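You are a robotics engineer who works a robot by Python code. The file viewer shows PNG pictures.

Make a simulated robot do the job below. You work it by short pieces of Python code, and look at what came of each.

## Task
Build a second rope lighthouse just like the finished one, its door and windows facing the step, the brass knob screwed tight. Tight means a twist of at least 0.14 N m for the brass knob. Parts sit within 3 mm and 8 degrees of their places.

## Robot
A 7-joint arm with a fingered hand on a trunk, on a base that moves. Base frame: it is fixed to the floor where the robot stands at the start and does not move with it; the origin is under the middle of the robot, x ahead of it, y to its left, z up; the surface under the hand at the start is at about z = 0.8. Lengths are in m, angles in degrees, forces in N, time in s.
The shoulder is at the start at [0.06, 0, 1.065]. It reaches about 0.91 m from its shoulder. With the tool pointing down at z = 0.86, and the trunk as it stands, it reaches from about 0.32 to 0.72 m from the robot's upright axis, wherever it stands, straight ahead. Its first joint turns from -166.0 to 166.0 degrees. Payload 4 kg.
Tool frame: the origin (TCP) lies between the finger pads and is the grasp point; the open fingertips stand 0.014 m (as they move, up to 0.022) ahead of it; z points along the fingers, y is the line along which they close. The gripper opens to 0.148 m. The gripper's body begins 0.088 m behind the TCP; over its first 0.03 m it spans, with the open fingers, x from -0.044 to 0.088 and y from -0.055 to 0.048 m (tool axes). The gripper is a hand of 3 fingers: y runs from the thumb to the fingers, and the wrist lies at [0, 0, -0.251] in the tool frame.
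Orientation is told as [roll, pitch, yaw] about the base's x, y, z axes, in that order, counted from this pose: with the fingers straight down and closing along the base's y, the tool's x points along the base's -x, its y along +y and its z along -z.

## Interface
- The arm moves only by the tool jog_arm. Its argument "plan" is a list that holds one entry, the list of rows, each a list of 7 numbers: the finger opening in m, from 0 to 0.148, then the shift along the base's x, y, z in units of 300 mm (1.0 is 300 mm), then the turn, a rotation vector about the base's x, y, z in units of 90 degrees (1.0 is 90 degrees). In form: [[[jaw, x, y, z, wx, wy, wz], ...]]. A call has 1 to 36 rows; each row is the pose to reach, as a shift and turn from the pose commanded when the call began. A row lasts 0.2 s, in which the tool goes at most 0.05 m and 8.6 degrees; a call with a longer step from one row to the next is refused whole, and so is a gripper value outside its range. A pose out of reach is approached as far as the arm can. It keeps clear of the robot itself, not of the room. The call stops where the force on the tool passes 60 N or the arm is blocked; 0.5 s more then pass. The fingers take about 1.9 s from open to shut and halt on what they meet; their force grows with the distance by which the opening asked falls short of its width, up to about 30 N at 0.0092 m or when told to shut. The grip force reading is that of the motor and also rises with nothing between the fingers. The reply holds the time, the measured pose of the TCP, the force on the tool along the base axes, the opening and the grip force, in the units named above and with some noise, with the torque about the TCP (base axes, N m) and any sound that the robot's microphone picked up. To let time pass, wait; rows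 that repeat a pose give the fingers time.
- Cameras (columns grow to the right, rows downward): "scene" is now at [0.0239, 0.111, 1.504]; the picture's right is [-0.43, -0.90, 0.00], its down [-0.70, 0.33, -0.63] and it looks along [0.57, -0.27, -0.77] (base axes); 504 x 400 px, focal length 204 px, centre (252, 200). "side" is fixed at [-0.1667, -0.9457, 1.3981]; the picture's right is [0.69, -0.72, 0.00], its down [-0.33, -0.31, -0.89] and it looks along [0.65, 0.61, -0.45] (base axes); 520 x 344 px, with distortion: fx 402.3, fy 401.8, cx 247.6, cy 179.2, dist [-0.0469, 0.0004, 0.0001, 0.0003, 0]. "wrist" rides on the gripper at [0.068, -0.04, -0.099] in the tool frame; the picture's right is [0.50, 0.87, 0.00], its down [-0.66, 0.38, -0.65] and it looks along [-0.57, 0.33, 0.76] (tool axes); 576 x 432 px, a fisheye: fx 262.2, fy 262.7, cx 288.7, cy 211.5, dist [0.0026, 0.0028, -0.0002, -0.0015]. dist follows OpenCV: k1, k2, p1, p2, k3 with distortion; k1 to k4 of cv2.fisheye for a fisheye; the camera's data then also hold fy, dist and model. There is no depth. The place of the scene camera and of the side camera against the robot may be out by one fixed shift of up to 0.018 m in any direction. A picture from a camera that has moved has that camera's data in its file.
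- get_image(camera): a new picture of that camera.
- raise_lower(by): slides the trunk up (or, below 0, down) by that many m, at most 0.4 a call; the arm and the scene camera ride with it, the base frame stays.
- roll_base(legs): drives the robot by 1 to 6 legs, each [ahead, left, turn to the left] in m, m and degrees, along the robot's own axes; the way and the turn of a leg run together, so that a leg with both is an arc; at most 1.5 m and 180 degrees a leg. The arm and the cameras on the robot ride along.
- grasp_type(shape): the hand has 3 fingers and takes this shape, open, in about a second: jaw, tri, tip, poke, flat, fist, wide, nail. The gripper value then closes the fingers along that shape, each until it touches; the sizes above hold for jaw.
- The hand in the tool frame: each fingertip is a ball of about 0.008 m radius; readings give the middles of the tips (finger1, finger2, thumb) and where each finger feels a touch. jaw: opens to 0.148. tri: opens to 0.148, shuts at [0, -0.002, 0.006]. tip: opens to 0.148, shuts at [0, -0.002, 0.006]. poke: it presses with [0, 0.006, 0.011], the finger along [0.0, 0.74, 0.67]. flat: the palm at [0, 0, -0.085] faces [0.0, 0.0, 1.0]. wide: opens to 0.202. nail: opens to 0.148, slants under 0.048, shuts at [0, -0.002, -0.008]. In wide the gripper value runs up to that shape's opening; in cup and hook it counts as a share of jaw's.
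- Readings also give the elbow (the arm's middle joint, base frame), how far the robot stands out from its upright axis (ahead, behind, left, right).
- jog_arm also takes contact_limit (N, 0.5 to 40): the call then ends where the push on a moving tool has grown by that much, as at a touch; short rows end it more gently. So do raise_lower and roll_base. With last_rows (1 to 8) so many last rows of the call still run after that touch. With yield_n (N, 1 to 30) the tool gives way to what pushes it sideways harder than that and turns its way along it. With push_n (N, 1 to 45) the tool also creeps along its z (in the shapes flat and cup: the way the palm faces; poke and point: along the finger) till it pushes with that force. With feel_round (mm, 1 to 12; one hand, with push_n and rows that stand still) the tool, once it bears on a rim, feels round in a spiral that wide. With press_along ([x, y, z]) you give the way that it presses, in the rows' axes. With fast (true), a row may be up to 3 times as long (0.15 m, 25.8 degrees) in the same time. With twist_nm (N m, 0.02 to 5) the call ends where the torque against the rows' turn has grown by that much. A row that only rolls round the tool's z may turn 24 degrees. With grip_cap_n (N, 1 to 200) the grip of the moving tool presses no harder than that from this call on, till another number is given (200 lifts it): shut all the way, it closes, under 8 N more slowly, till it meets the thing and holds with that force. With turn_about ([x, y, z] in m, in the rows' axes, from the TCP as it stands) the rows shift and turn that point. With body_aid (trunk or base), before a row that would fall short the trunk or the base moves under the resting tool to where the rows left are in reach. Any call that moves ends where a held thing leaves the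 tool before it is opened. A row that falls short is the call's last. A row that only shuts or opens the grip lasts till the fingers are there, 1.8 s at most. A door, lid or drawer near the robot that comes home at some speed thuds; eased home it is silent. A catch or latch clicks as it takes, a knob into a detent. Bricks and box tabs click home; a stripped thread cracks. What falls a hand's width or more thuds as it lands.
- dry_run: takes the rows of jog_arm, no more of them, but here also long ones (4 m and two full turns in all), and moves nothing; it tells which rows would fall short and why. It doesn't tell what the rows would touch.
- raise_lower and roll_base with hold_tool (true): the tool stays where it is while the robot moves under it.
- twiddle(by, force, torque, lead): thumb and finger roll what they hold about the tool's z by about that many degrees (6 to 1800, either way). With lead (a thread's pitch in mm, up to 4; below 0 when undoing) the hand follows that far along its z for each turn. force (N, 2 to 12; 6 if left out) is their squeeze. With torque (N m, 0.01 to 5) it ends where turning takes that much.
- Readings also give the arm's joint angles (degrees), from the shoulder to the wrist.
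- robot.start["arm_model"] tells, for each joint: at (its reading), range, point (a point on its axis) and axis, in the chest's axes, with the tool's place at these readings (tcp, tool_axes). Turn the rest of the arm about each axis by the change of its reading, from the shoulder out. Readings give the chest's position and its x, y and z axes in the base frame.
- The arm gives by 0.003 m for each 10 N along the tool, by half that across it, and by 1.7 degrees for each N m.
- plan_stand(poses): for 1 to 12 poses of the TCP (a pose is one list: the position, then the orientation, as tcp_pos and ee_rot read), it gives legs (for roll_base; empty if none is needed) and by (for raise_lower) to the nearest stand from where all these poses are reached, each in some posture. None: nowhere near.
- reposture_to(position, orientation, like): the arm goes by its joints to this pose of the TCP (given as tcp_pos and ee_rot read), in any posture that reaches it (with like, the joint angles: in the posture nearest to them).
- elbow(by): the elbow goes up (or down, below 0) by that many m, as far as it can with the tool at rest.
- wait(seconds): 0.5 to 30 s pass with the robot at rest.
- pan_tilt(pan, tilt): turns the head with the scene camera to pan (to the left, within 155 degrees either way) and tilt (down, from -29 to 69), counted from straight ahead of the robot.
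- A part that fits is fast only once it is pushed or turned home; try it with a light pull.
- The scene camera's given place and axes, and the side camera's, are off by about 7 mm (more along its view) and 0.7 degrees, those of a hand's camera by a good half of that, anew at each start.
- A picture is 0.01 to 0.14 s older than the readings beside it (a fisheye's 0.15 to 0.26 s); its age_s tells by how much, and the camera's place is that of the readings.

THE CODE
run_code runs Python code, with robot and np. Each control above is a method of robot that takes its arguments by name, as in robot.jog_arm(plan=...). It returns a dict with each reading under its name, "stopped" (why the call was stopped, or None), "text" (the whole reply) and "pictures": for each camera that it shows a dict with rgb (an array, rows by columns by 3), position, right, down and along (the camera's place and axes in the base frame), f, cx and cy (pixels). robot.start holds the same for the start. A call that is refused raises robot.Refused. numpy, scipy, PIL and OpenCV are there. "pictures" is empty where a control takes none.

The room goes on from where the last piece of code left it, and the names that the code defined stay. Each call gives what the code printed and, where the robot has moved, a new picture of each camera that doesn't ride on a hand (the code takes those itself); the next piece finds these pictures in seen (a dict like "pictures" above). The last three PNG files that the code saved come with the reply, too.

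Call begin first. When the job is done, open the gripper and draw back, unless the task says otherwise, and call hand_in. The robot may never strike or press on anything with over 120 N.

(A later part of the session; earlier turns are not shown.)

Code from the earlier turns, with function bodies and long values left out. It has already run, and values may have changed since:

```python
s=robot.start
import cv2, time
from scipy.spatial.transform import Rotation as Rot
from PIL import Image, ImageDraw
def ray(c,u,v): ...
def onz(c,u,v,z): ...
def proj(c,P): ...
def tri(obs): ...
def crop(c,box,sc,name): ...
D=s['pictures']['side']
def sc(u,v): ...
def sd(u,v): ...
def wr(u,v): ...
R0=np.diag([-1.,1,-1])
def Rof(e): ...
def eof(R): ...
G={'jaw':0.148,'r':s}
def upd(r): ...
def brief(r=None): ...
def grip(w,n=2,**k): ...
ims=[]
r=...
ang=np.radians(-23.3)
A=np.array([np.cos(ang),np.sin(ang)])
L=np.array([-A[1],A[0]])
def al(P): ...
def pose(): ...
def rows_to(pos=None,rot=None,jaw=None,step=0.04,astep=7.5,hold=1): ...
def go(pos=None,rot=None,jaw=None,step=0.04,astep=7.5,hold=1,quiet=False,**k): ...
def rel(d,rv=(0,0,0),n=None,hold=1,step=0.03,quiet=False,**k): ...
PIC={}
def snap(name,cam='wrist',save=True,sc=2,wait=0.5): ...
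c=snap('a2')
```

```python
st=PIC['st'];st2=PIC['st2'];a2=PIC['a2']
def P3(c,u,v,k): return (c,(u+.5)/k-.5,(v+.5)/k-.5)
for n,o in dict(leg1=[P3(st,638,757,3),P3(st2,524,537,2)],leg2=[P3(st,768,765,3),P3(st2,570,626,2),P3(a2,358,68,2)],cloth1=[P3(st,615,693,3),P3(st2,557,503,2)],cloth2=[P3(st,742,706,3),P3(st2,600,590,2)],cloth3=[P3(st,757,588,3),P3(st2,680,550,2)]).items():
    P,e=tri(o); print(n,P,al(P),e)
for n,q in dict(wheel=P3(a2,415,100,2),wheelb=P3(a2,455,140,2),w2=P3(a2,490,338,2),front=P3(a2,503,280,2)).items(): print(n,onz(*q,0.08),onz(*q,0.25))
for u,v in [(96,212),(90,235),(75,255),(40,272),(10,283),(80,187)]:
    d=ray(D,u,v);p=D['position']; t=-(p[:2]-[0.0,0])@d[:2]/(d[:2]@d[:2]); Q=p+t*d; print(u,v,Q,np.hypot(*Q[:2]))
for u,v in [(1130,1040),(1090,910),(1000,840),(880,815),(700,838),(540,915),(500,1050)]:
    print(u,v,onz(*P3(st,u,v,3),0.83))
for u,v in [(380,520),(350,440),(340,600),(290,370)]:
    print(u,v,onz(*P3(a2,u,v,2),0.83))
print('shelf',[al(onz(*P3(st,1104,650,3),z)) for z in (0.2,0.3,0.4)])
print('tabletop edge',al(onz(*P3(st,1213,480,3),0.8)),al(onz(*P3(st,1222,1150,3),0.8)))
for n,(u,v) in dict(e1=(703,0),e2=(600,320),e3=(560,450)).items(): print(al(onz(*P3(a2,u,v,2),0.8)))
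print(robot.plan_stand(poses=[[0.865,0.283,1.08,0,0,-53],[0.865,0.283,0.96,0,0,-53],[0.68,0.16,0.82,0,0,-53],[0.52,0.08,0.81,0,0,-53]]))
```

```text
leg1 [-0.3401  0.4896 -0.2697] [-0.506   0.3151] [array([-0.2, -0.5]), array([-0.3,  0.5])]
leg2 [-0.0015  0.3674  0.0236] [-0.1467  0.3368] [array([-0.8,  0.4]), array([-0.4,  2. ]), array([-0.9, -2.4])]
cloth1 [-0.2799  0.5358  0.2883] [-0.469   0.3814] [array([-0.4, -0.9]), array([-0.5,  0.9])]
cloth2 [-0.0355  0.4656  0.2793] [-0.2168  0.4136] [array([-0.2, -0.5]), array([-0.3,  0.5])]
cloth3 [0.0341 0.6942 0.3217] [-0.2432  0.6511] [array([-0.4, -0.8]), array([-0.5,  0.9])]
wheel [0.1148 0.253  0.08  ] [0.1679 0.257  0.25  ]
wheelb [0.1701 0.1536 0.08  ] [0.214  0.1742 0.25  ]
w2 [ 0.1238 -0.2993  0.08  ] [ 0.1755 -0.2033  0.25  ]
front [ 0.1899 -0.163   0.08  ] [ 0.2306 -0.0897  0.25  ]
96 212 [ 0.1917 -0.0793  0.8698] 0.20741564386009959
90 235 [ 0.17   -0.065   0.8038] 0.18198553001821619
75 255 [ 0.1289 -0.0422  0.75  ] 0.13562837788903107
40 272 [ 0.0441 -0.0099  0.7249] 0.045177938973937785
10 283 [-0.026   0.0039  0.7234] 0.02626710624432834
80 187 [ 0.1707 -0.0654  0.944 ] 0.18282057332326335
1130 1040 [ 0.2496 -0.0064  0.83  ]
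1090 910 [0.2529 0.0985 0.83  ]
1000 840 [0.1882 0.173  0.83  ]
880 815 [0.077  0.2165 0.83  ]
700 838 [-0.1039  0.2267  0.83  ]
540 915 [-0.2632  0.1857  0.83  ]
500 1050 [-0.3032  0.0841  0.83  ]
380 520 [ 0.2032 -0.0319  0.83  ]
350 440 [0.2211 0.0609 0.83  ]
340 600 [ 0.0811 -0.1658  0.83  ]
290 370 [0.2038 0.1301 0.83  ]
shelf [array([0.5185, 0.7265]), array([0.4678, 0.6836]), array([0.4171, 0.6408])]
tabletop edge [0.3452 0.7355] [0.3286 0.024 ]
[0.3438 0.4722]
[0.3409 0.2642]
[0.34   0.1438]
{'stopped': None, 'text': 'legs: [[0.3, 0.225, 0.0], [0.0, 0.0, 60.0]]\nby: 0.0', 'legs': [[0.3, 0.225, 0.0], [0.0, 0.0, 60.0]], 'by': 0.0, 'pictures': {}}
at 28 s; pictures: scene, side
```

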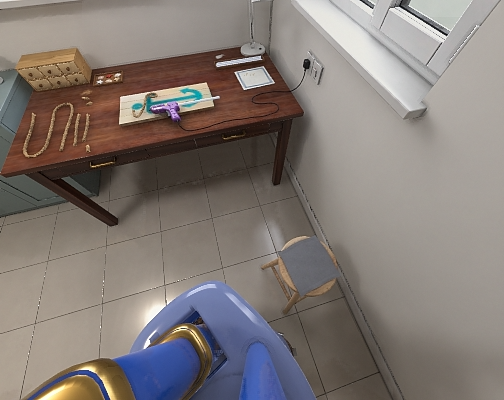

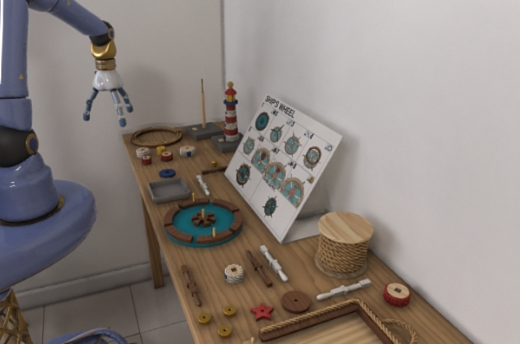

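```python
upd(robot.pan_tilt(pan=20,tilt=50))
cen=np.array([0.585,0.19])
views=[(-130,0.94,0,0),(-175,0.93,0,0),(-220,0.93,0,0),(-150,0.90,0,0),(-90,0.91,0,0),(-50,0.93,0,0),(-50,0.92,0,-20),(-50,0.93,20,0),(-50,0.93,-20,0),(-10,0.91,0,0),(40,0.93,0,0),(85,0.92,0,0),(40,0.94,0,-22)]
cal=[]
for i,(yw,z,rx,ry) in enumerate(views):
    dirv=np.array([np.cos(np.radians(yw+30)),np.sin(np.radians(yw+30))])
    p=cen-0.03*dirv
    e=eof(Rot.from_rotvec(np.radians([rx,ry,0])).as_matrix()@Rof([0,0,yw]))
    r=go([p[0],p[1],z],e,quiet=True)
    if r['stopped']: break
    c=snap('c%d'%i,save=False,wait=0.6); cal.append(c); print(i,G['r']['tcp_pos'],G['r']['ee_rot'])
def sheet(cs,name,nc=3):
    a=[c['rgb'] if isinstance(c,dict) else c for c in cs]
    while len(a)%nc: a.append(np.zeros_like(a[0]))
    Image.fromarray(np.vstack([np.hstack(a[i:i+nc]) for i in range(0,len(a),nc)])).save(name)
sheet(cal[:6],'s1.png'); sheet(cal[6:],'s2.png')
```

```text
0 [0.5884, 0.2181, 0.938] [0.2, -0.2, -130.0]
1 [0.6122, 0.2081, 0.9318] [0.0, 0.4, -175.0]
2 [0.6132, 0.1844, 0.93] [0.1, -0.3, 140.2]
3 [0.6007, 0.2167, 0.9008] [-0.1, 0.0, -150.1]
4 [0.5699, 0.2163, 0.9091] [0.0, 0.1, -90.3]
5 [0.5563, 0.2007, 0.9301] [0.2, -0.1, -50.0]
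6 [0.5555, 0.1994, 0.9203] [15.5, -12.7, -51.7]
7 [0.5582, 0.1992, 0.9306] [13.0, 15.2, -48.3]
8 [0.5568, 0.2016, 0.9305] [-13.0, -15.2, -48.0]
9 [0.5585, 0.1798, 0.9093] [-0.3, 0.0, -10.1]
10 [0.5738, 0.1608, 0.9276] [0.1, 0.1, 39.9]
11 [0.5965, 0.1637, 0.9211] [0.0, 0.1, 85.1]
12 [0.5735, 0.1613, 0.9404] [-14.7, -16.8, 42.3]
at 61 s; pictures: scene, side, s1.png, s2.png
```

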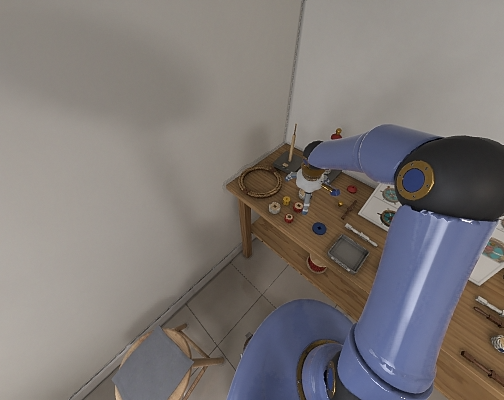

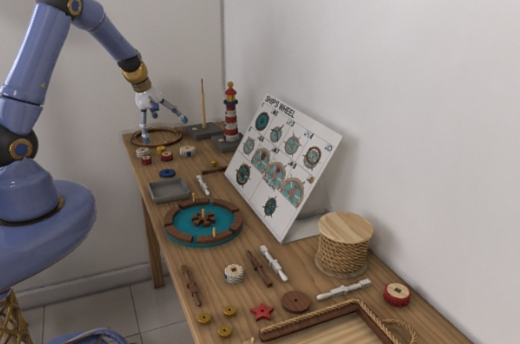

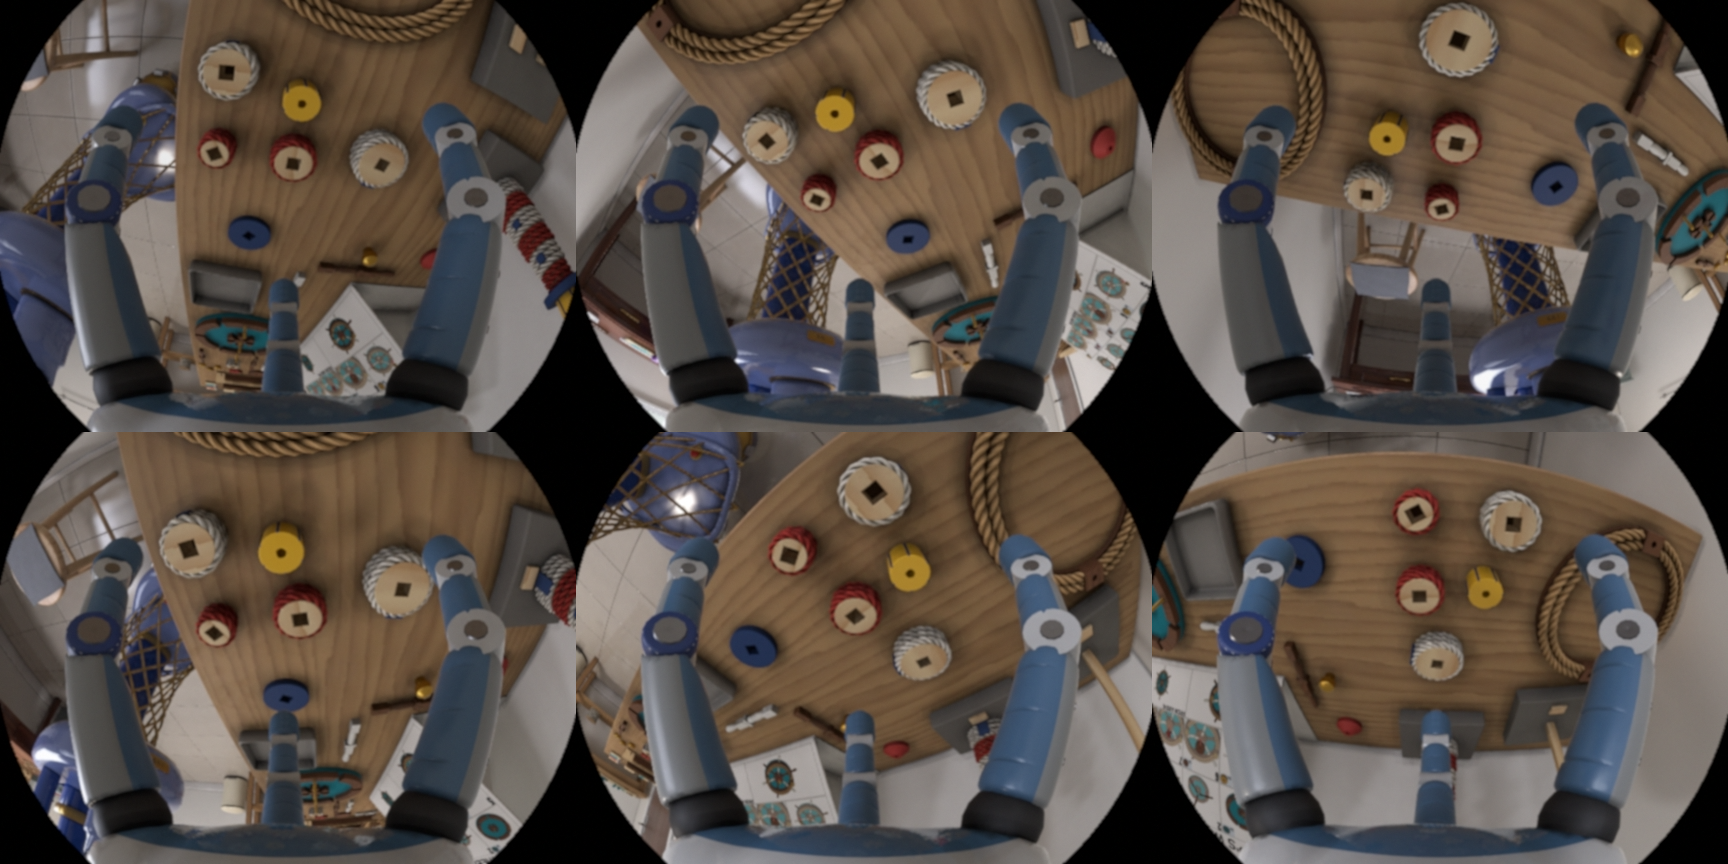

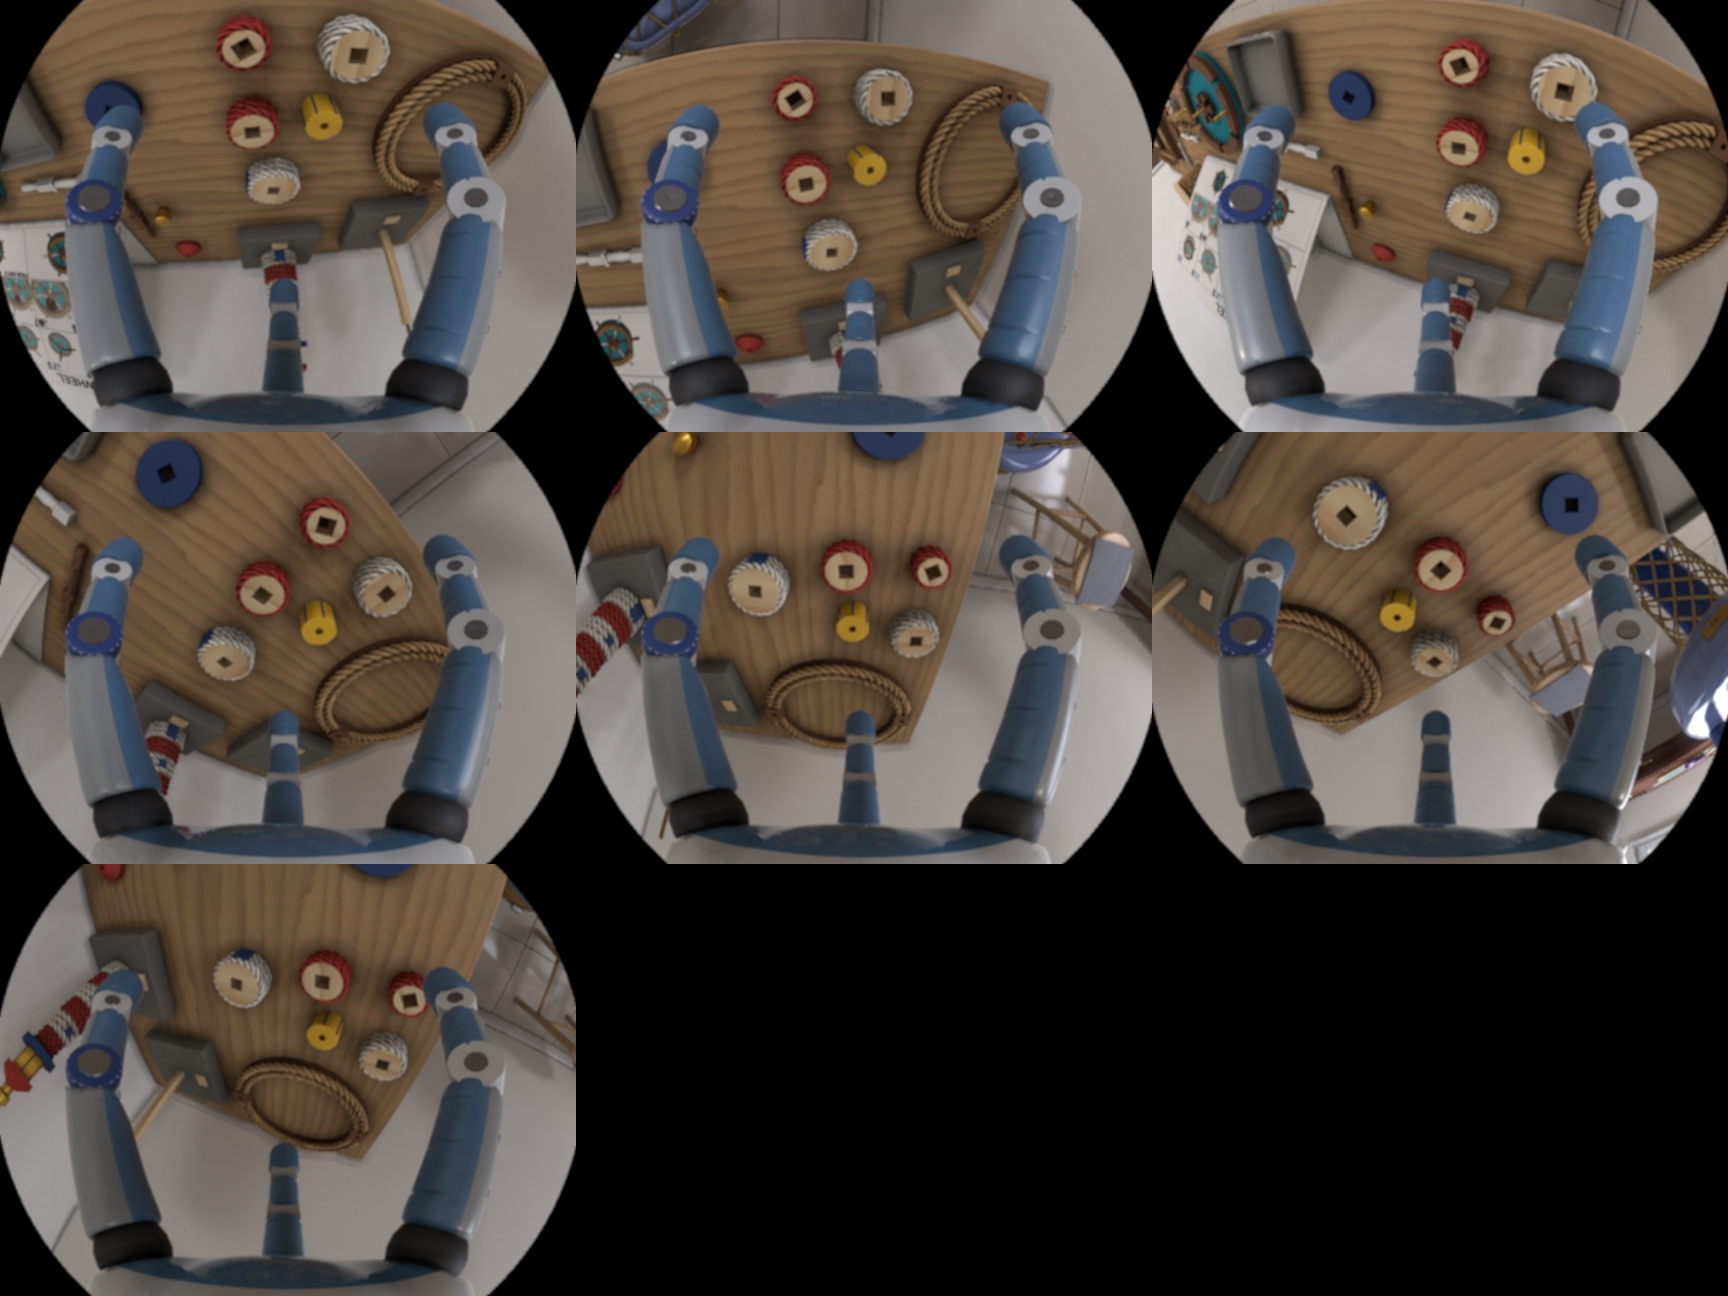

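```python
from scipy.optimize import least_squares
from scipy.ndimage import map_coordinates, gaussian_filter
def Rcam(c): return np.stack([c['right'],c['down'],c['along']],1)
Ms=[c['tcp'][1].T@Rcam(c) for c in cal]; ts=[c['tcp'][1].T@(c['position']-c['tcp'][0]) for c in cal]
Mn=Rot.from_matrix(Ms).mean().as_matrix(); tn=np.mean(ts,0)
print(Mn,tn,np.std(ts,0),np.degrees(np.std([Rot.from_matrix(m@Mn.T).as_rotvec() for m in Ms],0)))
CAL=np.zeros(6)
def fix(c,x=None):
    x=CAL if x is None else x
    Rc=Rot.from_matrix(Rcam(c)).as_matrix(); Rt=Rc@Mn.T; pt=c['position']-Rt@tn
    Rc2=Rt@Rot.from_rotvec(x[3:6]).as_matrix()@Mn
    d=dict(c); d['position']=pt+Rt@(tn+x[:3]); d['right'],d['down'],d['along']=Rc2.T; d['T']=(pt,Rt)
    return d
def gray(c):
    return c['rgb'].astype(float)@[0.4,0.35,0.25]
def samp(c,P,g=None):
    uv=proj(c,P.reshape(-1,3)); g=gray(c) if g is None else g
    return map_coordinates(g,[uv[:,1],uv[:,0]],order=3,mode='nearest').reshape(P.shape[:-1])
def rect(c,cen,half=0.04,n=320,ex=(0,-1,0),ey=(-1,0,0)):
    t=np.linspace(-half,half,n); P=np.array(cen)+t[None,:,None]*np.array(ex)+t[:,None,None]*np.array(ey)
    uv=proj(c,P.reshape(-1,3)).reshape(n,n,2).astype(np.float32)
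    return cv2.remap(c['rgb'],uv[...,0],uv[...,1],cv2.INTER_CUBIC)
def fitsq(c,cen,side=0.0115,search=0.007,ang0=None,ex=np.array([1.,0,0]),ey=np.array([0,1.,0]),g=None):
    g=gray(c) if g is None else g
    h=search+side*1.2; res=0.00025; t=np.arange(-h,h+1e-9,res)
    P=np.array(cen)+t[None,:,None]*ex+t[:,None,None]*ey; I=samp(c,P,g)
    def at(x,y): return map_coordinates(I,[(y+h)/res,(x+h)/res],order=1,mode='nearest')
    u=np.linspace(-0.35,0.35,7)
    def score(x,y,a,sd,e=0.0008):
        tot=0
        for k in range(4):
            n=np.array([np.cos(a+k*np.pi/2),np.sin(a+k*np.pi/2)]);tt=np.array([-n[1],n[0]])
            bx=np.add.outer(x,u*sd*tt[0]);by=np.add.outer(y,u*sd*tt[1])
            d=at(bx+n[0]*(sd/2+e),by+n[1]*(sd/2+e))-at(bx+n[0]*(sd/2-e),by+n[1]*(sd/2-e))
            tot=tot+np.sign(d.mean(-1))*np.sqrt(np.abs(d.mean(-1)))
        return tot
    gx,gy=np.meshgrid(np.arange(-search,search+1e-9,0.0005),np.arange(-search,search+1e-9,0.0005));gx=gx.ravel();gy=gy.ravel()
    best=(-1e9,)
    for a in (np.radians(np.arange(0,90,7.5)) if ang0 is None else [np.radians(ang0)]):
        sc_=score(gx,gy,a,side);i=sc_.argmax()
        if sc_[i]>best[0]: best=(sc_[i],gx[i],gy[i],a)
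    p=np.array([best[1],best[2],best[3],side])
    w=np.linspace(-0.002,0.002,41)
    for it in range(3):
        pts=[]
        for k in range(4):
            n=np.array([np.cos(p[2]+k*np.pi/2),np.sin(p[2]+k*np.pi/2)]);tt=np.array([-n[1],n[0]])
            for uu in np.linspace(-0.33,0.33,9):
                b=p[:2]+uu*p[3]*tt+n*p[3]/2
                pr=at(b[0]+n[0]*w,b[1]+n[1]*w); d=np.maximum(np.gradient(pr),0); d=np.maximum(d-0.4*d.max(),0)+1e-9
                pts.append((k,*(b+n*(d@w)/d.sum())))
        pts=np.array(pts)
        def f(q):
            a=q[2]+pts[:,0]*np.pi/2; return ((pts[:,1]-q[0])*np.cos(a)+(pts[:,2]-q[1])*np.sin(a)-q[3]/2)*1000
        o=least_squares(f,p,loss='soft_l1',f_scale=0.2,x_scale=[1e-3,1e-3,0.1,1e-3]);p=o.x
    return np.array(cen)+p[0]*ex+p[1]*ey,np.degrees(p[2])%90,p[3],float(np.sqrt(np.mean(o.fun**2))),best[0]
guess=dict(door=[(0,381,165),(1,955-576,98),(9,224,661-432),(10,758-576,591-432)],w2=[(0,226,72),(1,767-576,140),(9,387,594-432),(10,916-576,636-432)],r1=[(0,293,163),(1,879-576,161),(9,262,595-432),(10,846-576,571-432)],r2=[(0,215,153),(1,817-576,200),(9,326,525-432),(10,933-576,570-432)],blue=[(0,248,235),(1,908-576,239),(9,167,474-432),(11,1571-1152,505-432)])
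LM={k:tri([(cal[i],u,v) for i,u,v in o])[0] for k,o in guess.items()};print(LM)
def detect():
    obs=[]
    for i,c0 in enumerate(cal):
        c=fix(c0)
        for k,P in LM.items():
            uv=proj(c,P)[0]
            if not(20<uv[0]<556 and 15<uv[1]<380): continue
            Q,a,sd,e,sc_=fitsq(c,P)
            obs.append((i,k,proj(c,Q)[0],a,sd,e,sc_))
    return obs
obs=detect()
for o in obs: print(o[0],o[1],o[2].round(1),round(o[3],1),round(o[4]*1000,2),round(o[5],2),round(o[6],1))
```

```text
[[ 0.4999 -0.6553 -0.5663]
 [ 0.8661  0.3786  0.3265]
 [ 0.0005 -0.6537  0.7568]] [ 0.0686 -0.0398 -0.0999] [0.001  0.0008 0.0008] [0.0776 0.0812 0.0942]
{'door': array([0.6745, 0.1567, 0.8249]), 'w2': array([0.5509, 0.2677, 0.8223]), 'r1': array([0.5894, 0.1715, 0.8249]), 'r2': array([0.5184, 0.1964, 0.824 ]), 'blue': array([0.5164, 0.0721, 0.8107])}
0 door [381.7 164.8] 59.7 12.11 0.11 25.2
0 w2 [226.   72.2] 70.4 12.52 0.06 28.4
0 r1 [292.8 163.6] 69.6 12.04 0.13 26.3
0 r2 [213.9 153.6] 6.3 12.38 0.07 27.0
0 blue [248.4 235.6] 33.9 11.66 0.13 14.5
1 door [379.   98.2] 59.6 12.15 0.09 30.8
1 w2 [190.3 141. ] 69.8 12.33 0.08 29.0
1 r1 [302.9 161.1] 70.0 12.19 0.05 29.6
1 r2 [240.5 199.6] 6.7 12.06 0.06 28.6
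1 blue [331.5 239.2] 35.0 11.25 0.14 17.3
2 door [306.9  40.2] 59.8 12.26 0.09 32.1
2 w2 [214.1 194.4] 71.0 12.07 0.14 26.5
2 r1 [304.3 143.5] 70.0 12.31 0.08 29.0
2 r2 [289.2 209.1] 6.4 12.06 0.11 27.2
2 blue [403.6 186.4] 36.5 11.85 0.12 19.0
3 door [402.5 157.3] 59.7 12.17 0.05 29.4
3 w2 [188.  116.7] 69.9 12.63 0.04 30.0
3 r1 [299.8 187.3] 70.7 12.2 0.07 30.0
3 r2 [213.8 201. ] 6.0 12.28 0.05 29.3
3 blue [285.4 266.7] 36.5 11.35 0.17 16.3
4 door [347.5 229.9] 59.8 12.01 0.13 24.6
4 w2 [298.1  60.5] 69.8 12.59 0.08 30.0
4 r1 [278.7 184.2] 69.7 12.27 0.1 27.2
4 r2 [212.9 123.5] 6.3 12.54 0.08 30.3
4 blue [175.7 217.6] 34.4 11.97 0.14 16.0
5 door [284.8 231.8] 61.6 11.71 0.19 23.4
5 w2 [361.3  92.2] 70.1 12.56 0.12 27.8
5 r1 [266.9 164.1] 70.1 12.23 0.12 26.8
5 r2 [262.8  82.1] 6.0 12.54 0.09 29.7
5 blue [146.9 132.2] 47.6 9.75 0.93 13.8
6 door [273.2 190.1] 60.9 11.69 0.14 21.5
6 w2 [358.   55.7] 69.9 12.62 0.07 27.1
6 r1 [252.  132.2] 70.3 12.14 0.12 26.9
6 r2 [243.3  49. ] 5.8 12.64 0.07 29.6
6 blue [107.6 108.2] 42.9 5.59 0.63 8.2
7 door [255.5 252.3] 58.7 11.63 0.12 23.9
7 w2 [311.7  98.2] 70.8 12.33 0.15 26.6
7 r1 [229.8 184.1] 70.4 12.25 0.06 27.6
7 r2 [219.1  99.8] 5.8 12.19 0.12 31.8
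7 blue [ 93.5 167.9] 7.8 9.53 0.83 4.9
8 door [317.4 216.4] 59.8 12.04 0.15 23.8
8 w2 [412.  92.] 70.3 12.61 0.1 29.9
8 r1 [306.1 148.2] 70.6 12.29 0.15 27.4
8 r2 [307.6  66.2] 5.7 12.58 0.11 31.1
8 blue [195.9  97.3] 36.0 12.25 0.11 17.4
9 door [224.1 230.2] 58.5 12.19 0.12 22.5
9 w2 [386.1 161.9] 70.2 12.28 0.13 26.0
9 r1 [261.8 163.3] 70.2 12.54 0.06 26.2
9 r2 [325.7  94. ] 6.6 12.53 0.08 30.6
9 blue [165.7  41.4] 35.4 12.59 0.05 18.2
10 door [178.5 159.1] 59.9 12.3 0.09 26.1
10 w2 [339.7 209.1] 70.3 11.92 0.17 25.0
10 r1 [269.7 139.4] 70.5 12.36 0.09 28.5
10 r2 [356.9 140.2] 6.5 12.22 0.09 29.9
11 door [193.6  83.6] 60.1 12.24 0.06 30.6
11 w2 [282.1 229.7] 70.3 12.23 0.1 23.9
11 r1 [288.2 138.2] 70.6 12.33 0.07 30.2
11 r2 [345.  190.8] 6.6 12.19 0.06 28.4
11 blue [419.3  72.7] 35.5 12.29 0.06 21.4
12 door [235.8 119.9] 59.8 12.29 0.07 23.0
12 w2 [382.  200.5] 69.7 12.24 0.09 24.2
12 r1 [321.6 117.7] 70.5 12.5 0.04 25.5
12 r2 [409.2 136.4] 7.0 12.29 0.07 28.8
at 61 s; pictures: none, as the robot has not moved
```

```python
good=[o for o in obs if o[5]<0.3]
keys=list(LM)
def fix2(c,x):
    pt,Rt=c['tcp']; Rc2=Rt@Rot.from_rotvec(x[3:6]).as_matrix()@Mn
    d=dict(c); d['position']=pt+Rt@(tn+x[:3]); d['right'],d['down'],d['along']=Rc2.T; d['T']=(pt,Rt); return d
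sol={}
for nm,fx in (('cam',fix),('tcp',fix2)):
    def f(x):
        cs=[fx(c,x[:6]) for c in cal]
        return np.concatenate([proj(cs[o[0]],x[6+3*keys.index(o[1]):9+3*keys.index(o[1])])[0]-o[2] for o in good])
    x0=np.r_[np.zeros(6),np.concatenate([LM[k] for k in keys])]
    o=least_squares(f,x0,x_scale=1e-3);sol[nm]=o
    cov=np.linalg.inv(o.jac.T@o.jac)*np.mean(o.fun**2)
    print(nm,'rms',np.sqrt(np.mean(o.fun**2)),o.x[:3]*1000,np.degrees(o.x[3:6]),np.sqrt(np.diag(cov))[:6]*1000); print(o.x[6:].reshape(-1,3))
    res=o.fun.reshape(-1,2)
    for i in range(13): print(i,res[[j for j,q in enumerate(good) if q[0]==i]].mean(0).round(2),(ts[i]-tn)*1000)
```

```text
cam rms 0.4661732715081005 [2.1474 4.2339 1.5948] [-0.2513  0.2666  0.9655] [0.931  0.6932 0.7683 1.8694 1.8088 2.9001]
[[0.6754 0.1556 0.8234]
 [0.5529 0.2687 0.8234]
 [0.5894 0.1718 0.8233]
 [0.5191 0.1983 0.8234]
 [0.5143 0.0716 0.8081]]
0 [-0.31 -0.59] [ 1.4159  0.8168 -1.7245]
1 [-0.36  1.08] [0.1102 0.0812 0.3345]
2 [ 0.04 -0.16] [-0.5886 -0.8583 -0.3714]
3 [-0.16 -0.38] [0.3625 0.7348 1.1252]
4 [-0.36  0.06] [ 0.2593 -0.0563  0.0773]
5 [ 0.77 -0.39] [-1.3237 -0.1015 -0.8003]
6 [0.23 0.22] [-1.4474  0.0452 -0.0624]
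7 [-0.02  0.5 ] [0.1455 0.5992 1.2865]
8 [0.31 0.44] [ 0.6456 -0.4107  0.2835]
9 [0.09 0.11] [ 1.7472 -0.273  -0.5343]
10 [-0.61 -0.03] [ 0.5668  1.7335 -0.8888]
11 [ 0.67 -0.63] [-0.925  -1.6138  0.6752]
12 [-0.25 -0.2 ] [-0.9682 -0.6973  0.5996]
tcp rms 0.6207139544118878 [-1.3981  3.6523  7.7482] [-0.4815  0.1681  0.0905] [1.2005 0.8911 0.9868 2.4847 2.3947 3.8829]
[[0.6728 0.1577 0.824 ]
 [0.5526 0.2655 0.8243]
 [0.5894 0.1722 0.8241]
 [0.5211 0.197  0.8242]
 [0.5184 0.0749 0.8105]]
0 [ 1.11 -0.59] [ 1.4159  0.8168 -1.7245]
1 [-0.25  1.19] [0.1102 0.0812 0.3345]
2 [-0.82  0.1 ] [-0.5886 -0.8583 -0.3714]
3 [ 0.51 -0.48] [0.3625 0.7348 1.1252]
4 [-0.49  0.65] [ 0.2593 -0.0563  0.0773]
5 [-0.4  -0.26] [-1.3237 -0.1015 -0.8003]
6 [-0.22  0.42] [-1.4474  0.0452 -0.0624]
7 [-0.12 -0.12] [0.1455 0.5992 1.2865]
8 [0.2 0.1] [ 0.6456 -0.4107  0.2835]
9 [ 0.25 -0.87] [ 1.7472 -0.273  -0.5343]
10 [0.98 0.63] [ 0.5668  1.7335 -0.8888]
11 [-0.7  -0.64] [-0.925  -1.6138  0.6752]
12 [0.   0.04] [-0.9682 -0.6973  0.5996]
at 61 s; pictures: none, as the robot has not moved
```

```python
go([0.56,0.20,0.93],[0,0,-53.3])
def chk(n):
    c=snap('t',save=False); pt,Rt=c['tcp']; cf=fix(c,sol['cam'].x[:6])
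    Q=fitsq(cf,sol['cam'].x[12:15])[0]
    print(n,pt,G['r']['ee_rot'],c['position'],(c['position']-pt-Rt@tn)*1000,proj(cf,Q)[0].round(2),Q,G['r']['joint angles'])
for i in range(3): chk('still')
for d in [(0.001,0,0),(0.001,0,0),(0,0.001,0),(0,0.001,0),(-0.002,-0.002,0),(0.02,0,0),(-0.02,0,0),(0,0,0.03),(0,0,-0.03)]:
    rel(d,quiet=True); chk(d)
```

```text
t 64.4 pos [0.5618, 0.1999, 0.9288] rot [0.1, 0.2, -53.5] F [-0.4, -0.2, -0.1] T [-0.01, -0.03, -0.01] open 0.1469 gf 0.1 stop None
still [0.5619 0.1998 0.9289] [0.1, 0.0, -53.5] [0.4891 0.2317 1.0304] [0.1459 0.5296 1.7124] [266.77 161.16] [0.5901 0.1716 0.8233] [-17.3, 38.9, 6.9, 80.2, -4.7, 61.2, -11.7]
still [0.5619 0.1998 0.9289] [0.1, 0.2, -53.3] [0.4891 0.2317 1.0304] [0.0465 1.064  1.4735] [266.74 161.08] [0.59   0.1717 0.8233] [-17.3, 38.9, 6.9, 80.2, -4.7, 61.2, -11.7]
still [0.5619 0.1998 0.9288] [0.0, 0.2, -53.3] [0.4891 0.2317 1.0304] [-0.0933  0.9601  1.5039] [266.73 161.1 ] [0.5901 0.1717 0.8233] [-17.3, 38.9, 6.9, 80.2, -4.7, 61.2, -11.7]
(0.001, 0, 0) [0.5621 0.2008 0.9289] [0.1, 0.2, -53.3] [0.4894 0.2317 1.0292] [0.1465 0.064  0.2735] [266.6  160.66] [0.5893 0.1723 0.8233] [-17.3, 38.9, 6.9, 80.1, -4.7, 61.3, -11.7]
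(0.001, 0, 0) [0.5643 0.2008 0.9291] [0.0, 0.2, -53.3] [0.4908 0.232  1.0281] [-0.7933  0.2601 -1.0961] [265.37 159.26] [0.5889 0.172  0.8233] [-17.3, 39.2, 6.9, 79.5, -4.8, 61.6, -11.8]
(0, 0.001, 0) [0.5643 0.2008 0.9291] [0.0, 0.2, -53.3] [0.4908 0.232  1.0281] [-0.7933  0.2601 -1.0961] [265.38 159.26] [0.5889 0.172  0.8233] [-17.3, 39.2, 6.9, 79.5, -4.8, 61.6, -11.8]
(0, 0.001, 0) [0.5628 0.2024 0.9289] [0.0, 0.2, -53.3] [0.4909 0.2324 1.0301] [ 0.8067 -0.9399  1.1039] [264.26 159.73] [0.5897 0.1708 0.8233] [-17.4, 39.2, 6.9, 79.4, -4.8, 61.7, -11.7]
(-0.002, -0.002, 0) [0.5603 0.2    0.9291] [0.0, 0.2, -53.3] [0.4882 0.2309 1.0301] [ 0.6067 -0.0399  0.9039] [267.08 161.06] [0.5893 0.171  0.8233] [-17.3, 38.7, 6.9, 80.2, -4.7, 61.3, -11.7]
(0.02, 0, 0) [0.5822 0.2007 0.9307] [0.1, 0.2, -53.3] [0.5094 0.2309 1.0299] [ 0.0465 -0.636  -0.8265] [256.21 141.31] [0.5886 0.1718 0.8233] [-16.9, 42.2, 6.7, 74.0, -4.9, 64.1, -12.7]
(-0.02, 0, 0) [0.56   0.2018 0.9316] [0.0, 0.2, -53.3] [0.4879 0.2322 1.0301] [ 0.6067 -0.5399 -1.5961] [266.26 160.75] [0.5884 0.1716 0.8233] [-17.3, 38.7, 6.9, 80.0, -4.7, 61.5, -11.6]
(0, 0, 0.03) [0.5611 0.2016 0.9614] [0.0, 0.2, -53.3] [0.4877 0.2329 1.0606] [-0.6933  0.3601 -0.8961] [268.33 146.3 ] [0.5884 0.1723 0.8233] [-17.3, 36.8, 7.1, 78.0, -4.5, 65.5, -11.8]
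(0, 0, -0.03) [0.5617 0.2016 0.9325] [0.0, 0.2, -53.3] [0.4889 0.2321 1.0314] [-0.0933 -0.4399 -1.1961] [266.54 159.68] [0.5892 0.1723 0.8233] [-17.3, 38.8, 7.0, 79.9, -4.8, 61.6, -11.7]
at 77 s; pictures: scene, side
```

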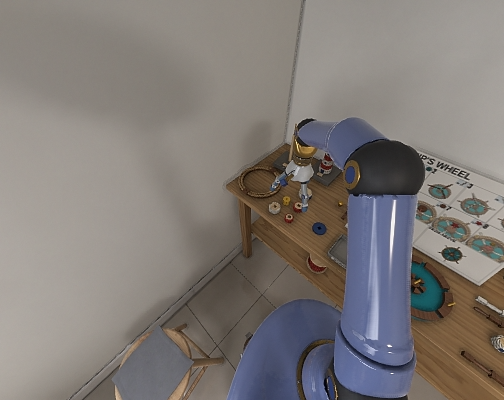

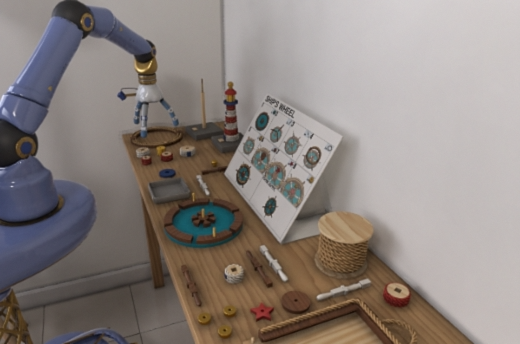

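```python
WT=0.28
def fix(c,x=None,dp=None):
    x=CAL if x is None else x
    Rc=Rot.from_matrix(Rcam(c)).as_matrix(); Rt=Rc@Mn.T; pt=c['position']-Rt@tn
    pt=(1-WT)*pt+WT*c['tcp'][0]
    if dp is not None: pt=pt+dp
    Rc2=Rt@Rot.from_rotvec(x[3:6]).as_matrix()@Mn
    d=dict(c); d['position']=pt+Rt@(tn+x[:3]); d['right'],d['down'],d['along']=Rc2.T; d['T']=(pt,Rt)
    return d
def f(x):
    cs=[fix(c,x[:6],x[21+3*i:24+3*i]) for i,c in enumerate(cal)]
    r=np.concatenate([proj(cs[o[0]],x[6+3*keys.index(o[1]):9+3*keys.index(o[1])])[0]-o[2] for o in good])/0.15
    return np.r_[r,x[21:]/0.00045,x[:3]/0.004,x[3:6]/np.radians(0.5)]
o=least_squares(f,np.r_[sol['cam'].x,np.zeros(39)],x_scale=1e-3)
cov=np.linalg.inv(o.jac.T@o.jac)
print(np.sqrt(np.mean(o.fun[:2*len(good)]**2))*0.15,o.x[:3]*1000,np.degrees(o.x[3:6]),np.sqrt(np.diag(cov))[:6]*1000,o.x[21:].std()); print(o.x[6:21].reshape(-1,3))
CAL=o.x[:6].copy(); LM={k:o.x[6+3*i:9+3*i].copy() for i,k in enumerate(keys)}
go([0.47,0.02,1.08],[0,0,-53.3])
r=upd(robot.raise_lower(by=0.07)); print(r['text'])
r=upd(robot.roll_base(legs=[[0.18,0.11,0]])); print(r['text'])
```

```text
0.10196498344126788 [0.1519 2.8982 3.2655] [-0.3789  0.3268  0.1058] [0.9839 0.6498 1.1528 0.6881 0.6465 3.1009] 0.0003172567733447163
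[[0.6749 0.1571 0.8237]
 [0.5521 0.2673 0.824 ]
 [0.5896 0.1719 0.8238]
 [0.5197 0.1972 0.8239]
 [0.5166 0.0717 0.8087]]
t 78.5 pos [0.4705, 0.018, 1.0778] rot [0.2, 0.3, -53.3] F [-0.3, -1.0, 0.6] T [0.0, 0.0, 0.01] open 0.1469 gf 0.0 stop None
clock: 79.9
tcp_pos: [0.4704, 0.019, 1.1472]
ee_rot: [0.0, 0.2, -53.3]
contact_force: [0.3, 0.1, 0.1]
wrist_torque: [0.01, 0.0, 0.01]
opening: 0.1469
grasp_force: 0.0
shape: jaw
fingertips: [[0.0711, 0.0405, 0.0067], [-0.0716, 0.0416, 0.0064], [0.0001, -0.0821, 0.0059]]
joint angles: [-0.9, 9.4, 1.8, 97.6, -0.2, 73.0, -33.9]
elbow: [0.1517, 0.0022, 1.4541]
trunk travel left (down, up): [-0.57, 0.02]
robot x, y, heading: [0.001, 0.0012, 0.2]
stands out: [0.557, 0.285, 0.342, 0.261]
chest position: [-0.0006, -0.0009, 1.1312]
chest axes: [[1.0, 0.0, 0.0], [0.0, 1.0, -0.0001], [0.0, 0.0001, 1.0]]
head pan, tilt: [20.1, 50.0]
clock: 82.0
tcp_pos: [0.6499, 0.1312, 1.1486]
ee_rot: [0.0, 0.2, -53.3]
contact_force: [0.0, 0.3, -0.3]
wrist_torque: [0.02, 0.03, 0.02]
opening: 0.1469
grasp_force: 0.0
shape: jaw
fingertips: [[0.0711, 0.0405, 0.0067], [-0.0716, 0.0416, 0.0064], [0.0001, -0.0821, 0.0059]]
joint angles: [-0.9, 9.4, 1.8, 97.6, -0.2, 73.0, -33.9]
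elbow: [0.3299, 0.1132, 1.4587]
trunk travel left (down, up): [-0.567, 0.023]
robot x, y, heading: [0.1784, 0.1111, -0.1]
stands out: [0.557, 0.338, 0.342, 0.324]
chest position: [0.1799, 0.1116, 1.1314]
chest axes: [[1.0, 0.0, -0.0002], [0.0, 1.0, -0.0003], [0.0002, 0.0003, 1.0]]
head pan, tilt: [20.1, 50.0]
at 82 s; pictures: scene, side
```

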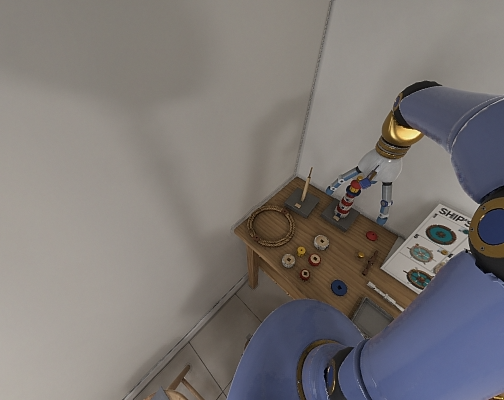

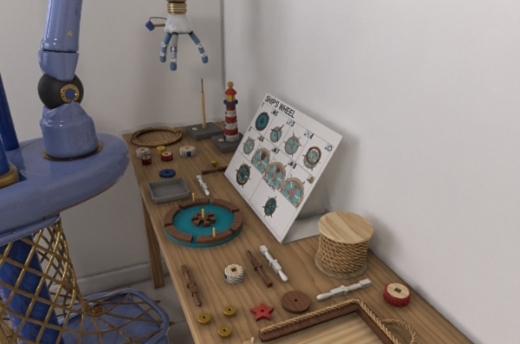

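```python
upd(robot.pan_tilt(pan=110,tilt=69)); c=snap('st','scene',sc=3)
d=ImageDraw.Draw(im:=Image.open('st.png'))
for a in range(0,360,10):
    for rr,col in ((0.2,'yellow'),(0.3,'red')):
        u,v=proj(c,[0.18+rr*np.cos(np.radians(a)),0.111+rr*np.sin(np.radians(a)),0.0])[0]*3; d.ellipse([u-3,v-3,u+3,v+3],fill=col)
im.save('st.png')
def dry(pos,rot):
    p,R=pose(); d=np.array(pos)-p; rv=np.degrees(Rot.from_matrix(Rof(rot)@R.T).as_rotvec())
    return robot.dry_run(plan=[[[G['jaw'],*map(float,d/0.3),*map(float,rv/90)]]])['text']
for dx,dy in [(0,0),(0.03,0.06),(0.054,0.105)]:
    print(dx,dy,dry([0.862-dx,0.28-dy,1.085],[0,0,-53.3]))
    print(dry([0.52-dx,0.197-dy,0.815],[0,0,-53.3]))
```

```text
0 0 would fall short: row 1 (row 1: the arm is stretched; short by 0.014 m and 0.0 degrees; no clear posture reaches the last pose from here; it does with the base 0.1 m ahead and 0.0 to the left; it does with the tool turned by [9.0, -12.0, 0.0] degrees about the base axes; with body_aid the robot looks for a place from which the rows are in reach)
fingertips at the last pose, as now bent (base frame): [[0.853, 0.361, 1.08], [0.937, 0.247, 1.08], [0.796, 0.231, 1.08]]
every row is in reach
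fingertips at the last pose, as now bent (base frame): [[0.511, 0.278, 0.81], [0.595, 0.164, 0.81], [0.454, 0.148, 0.81]]
0.03 0.06 every row is in reach
fingertips at the last pose, as now bent (base frame): [[0.823, 0.301, 1.08], [0.907, 0.187, 1.08], [0.766, 0.171, 1.08]]
every row is in reach
fingertips at the last pose, as now bent (base frame): [[0.481, 0.218, 0.81], [0.565, 0.104, 0.81], [0.424, 0.088, 0.81]]
0.054 0.105 every row is in reach
fingertips at the last pose, as now bent (base frame): [[0.799, 0.256, 1.08], [0.883, 0.142, 1.08], [0.742, 0.126, 1.08]]
would fall short: row 1 (row 1: joint 4 at its end (1 is at the shoulder); short by 0.061 m and 0.0 degrees; the last pose is in reach with the trunk moved by -0.2 m; with body_aid the robot looks for a place from which the rows are in reach)
fingertips at the last pose, as now bent (base frame): [[0.457, 0.173, 0.81], [0.541, 0.059, 0.81], [0.4, 0.043, 0.81]]
at 85 s; pictures: scene, side, st.png
```

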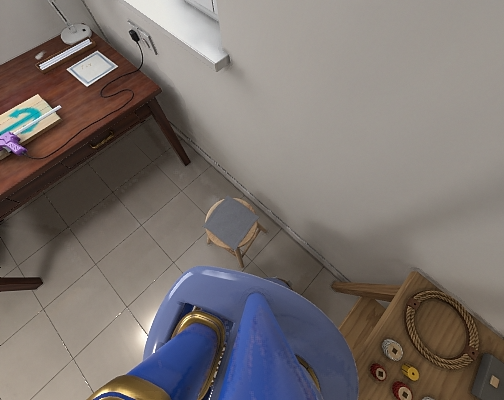

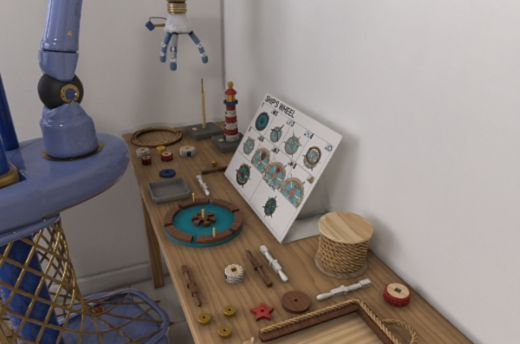

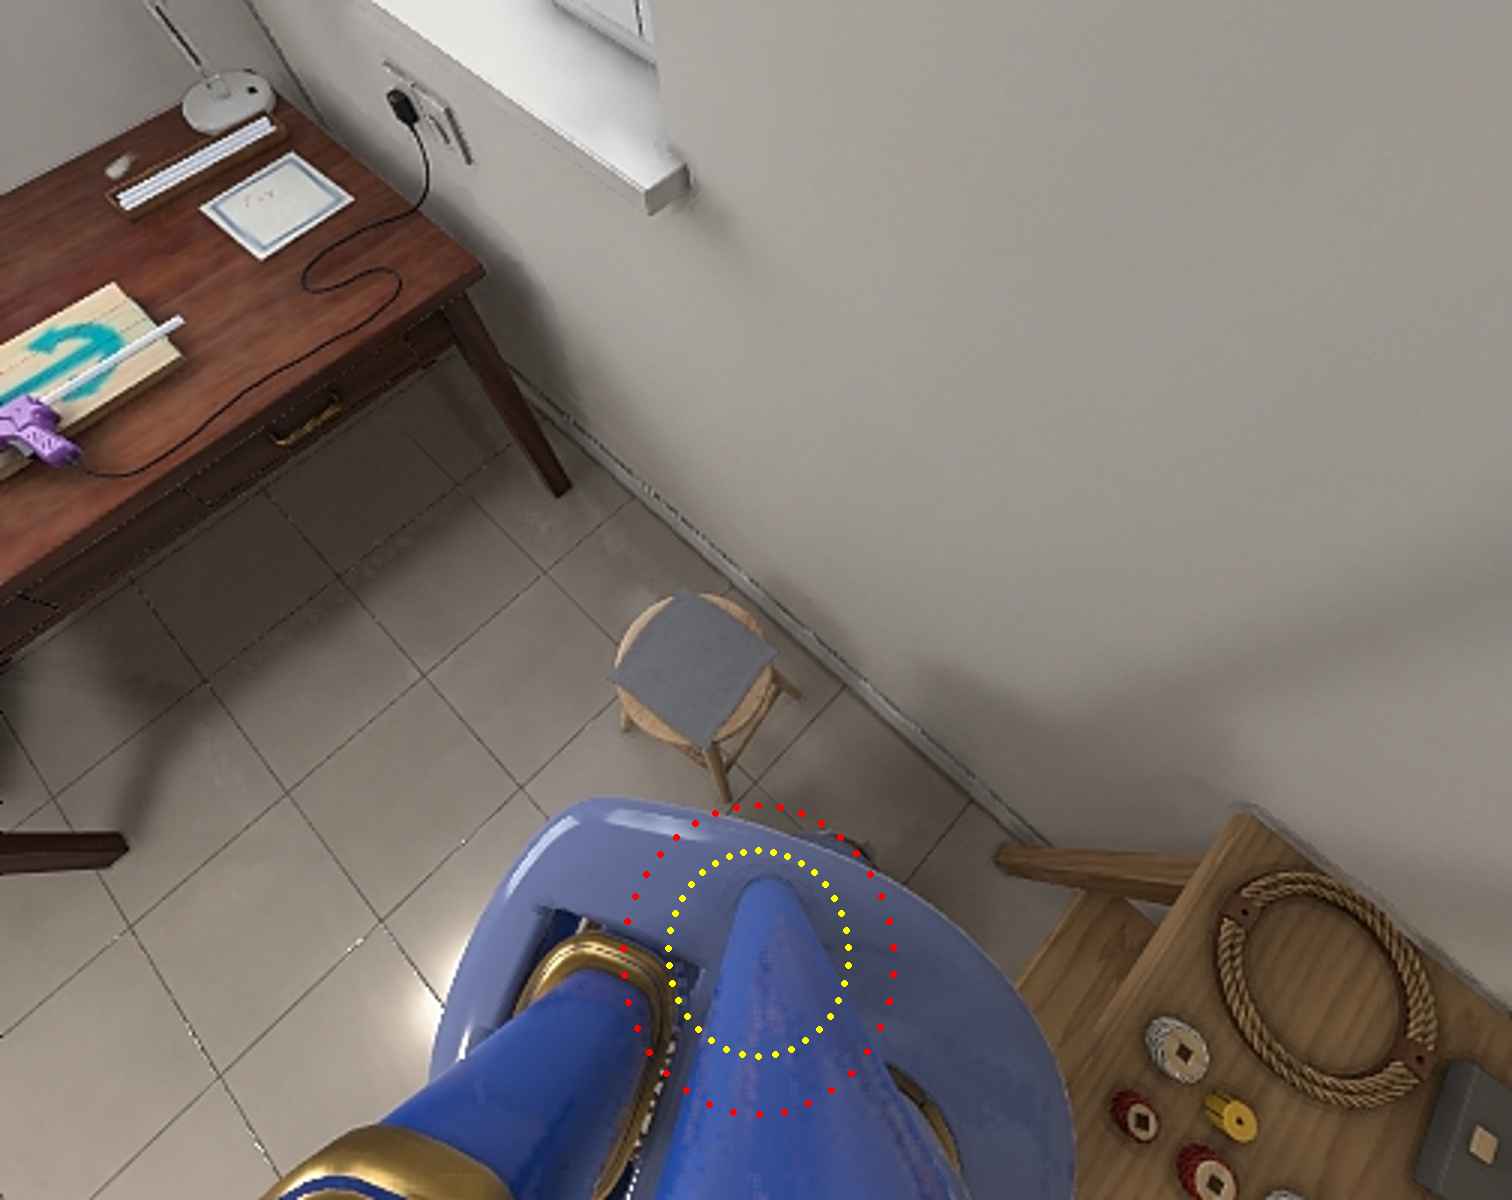

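```python
r=upd(robot.roll_base(legs=[[0.035,0.034,0]])); print(r['robot x, y, heading'],r['stands out'],r['stopped'])
upd(robot.pan_tilt(pan=20,tilt=50))
A3=np.r_[A,0];L3=np.r_[L,0];Z3=np.array([0,0,1.])
MODEL=np.array([0.848,0.107,0]); ROD=np.array([0.860,0.280,0])
# tilt the hand so that the camera looks nearly level at the model
def lookrot(az,tilt):
    # camera azimuth az (deg); hand tilted forward by tilt
    R=Rof([0,0,az-30]); ax=np.array([np.sin(np.radians(az)),-np.cos(np.radians(az)),0])
    return eof(Rot.from_rotvec(ax*np.radians(tilt)).as_matrix()@R)
e=lookrot(-23.3,25)
p=MODEL-0.13*A3+0.03*L3+[0,0,0.975]
print(p,e,dry(p,e))
```

```text
[0.2128, 0.147, 0.0] [0.557, 0.341, 0.304, 0.302] None
[0.7405 0.186  0.975 ] [ 13.1243 -21.469  -55.7986] every row is in reach
fingertips at the last pose, as now bent (base frame): [[0.737, 0.265, 0.952], [0.811, 0.156, 1.004], [0.681, 0.135, 0.952]]
at 88 s; pictures: scene, side
```

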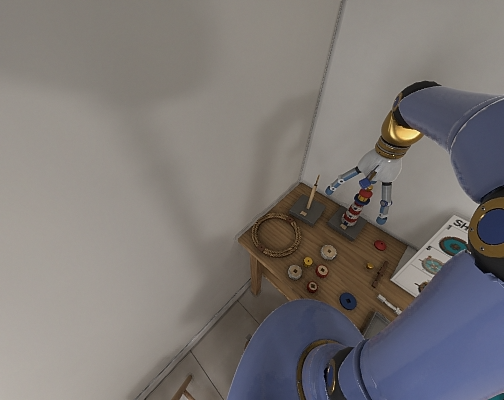

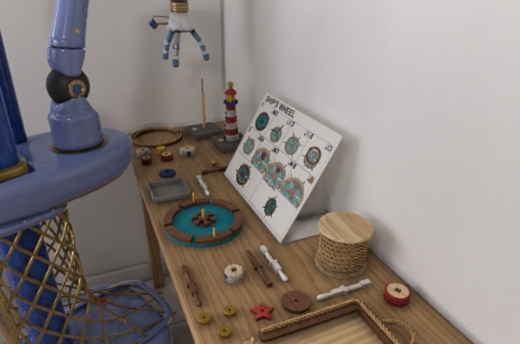

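```python
def up(c,name,sc=2,box=None):
    im=Image.fromarray(c['rgb'])
    if box: im=im.crop(box)
    im.resize((int(im.width*sc),int(im.height*sc)),Image.BICUBIC).rotate(180).save(name)
p=MODEL-0.145*A3+0.035*L3+[0,0,0.975]
go(p+[0,0,0.12],e); go(p,e)
c=snap('m1',save=False); up(c,'m1.png')
e2=lookrot(-5,25); d2=np.array([np.cos(np.radians(-5)),np.sin(np.radians(-5)),0])
p=ROD-0.135*d2+0.02*L3+[0,0,0.985]
go(p,e2); c=snap('m2',save=False); up(c,'m2.png')
```

```text
t 89.2 pos [0.7284, 0.1969, 1.0946] rot [13.1, -21.7, -56.1] F [-0.2, 0.6, -0.4] T [0.02, -0.03, 0.0] open 0.1469 gf 0.1 stop None
t 90.5 pos [0.7299, 0.1987, 0.9746] rot [13.1, -21.6, -55.5] F [-0.3, -0.4, -0.8] T [0.01, 0.01, -0.02] open 0.1469 gf 0.0 stop None
t 92.1 pos [0.7336, 0.3089, 0.9838] rot [13.1, -21.1, -37.3] F [0.3, 0.6, -0.4] T [0.0, -0.03, 0.02] open 0.1469 gf 0.1 stop None
at 93 s; pictures: scene, side, m1.png, m2.png
```

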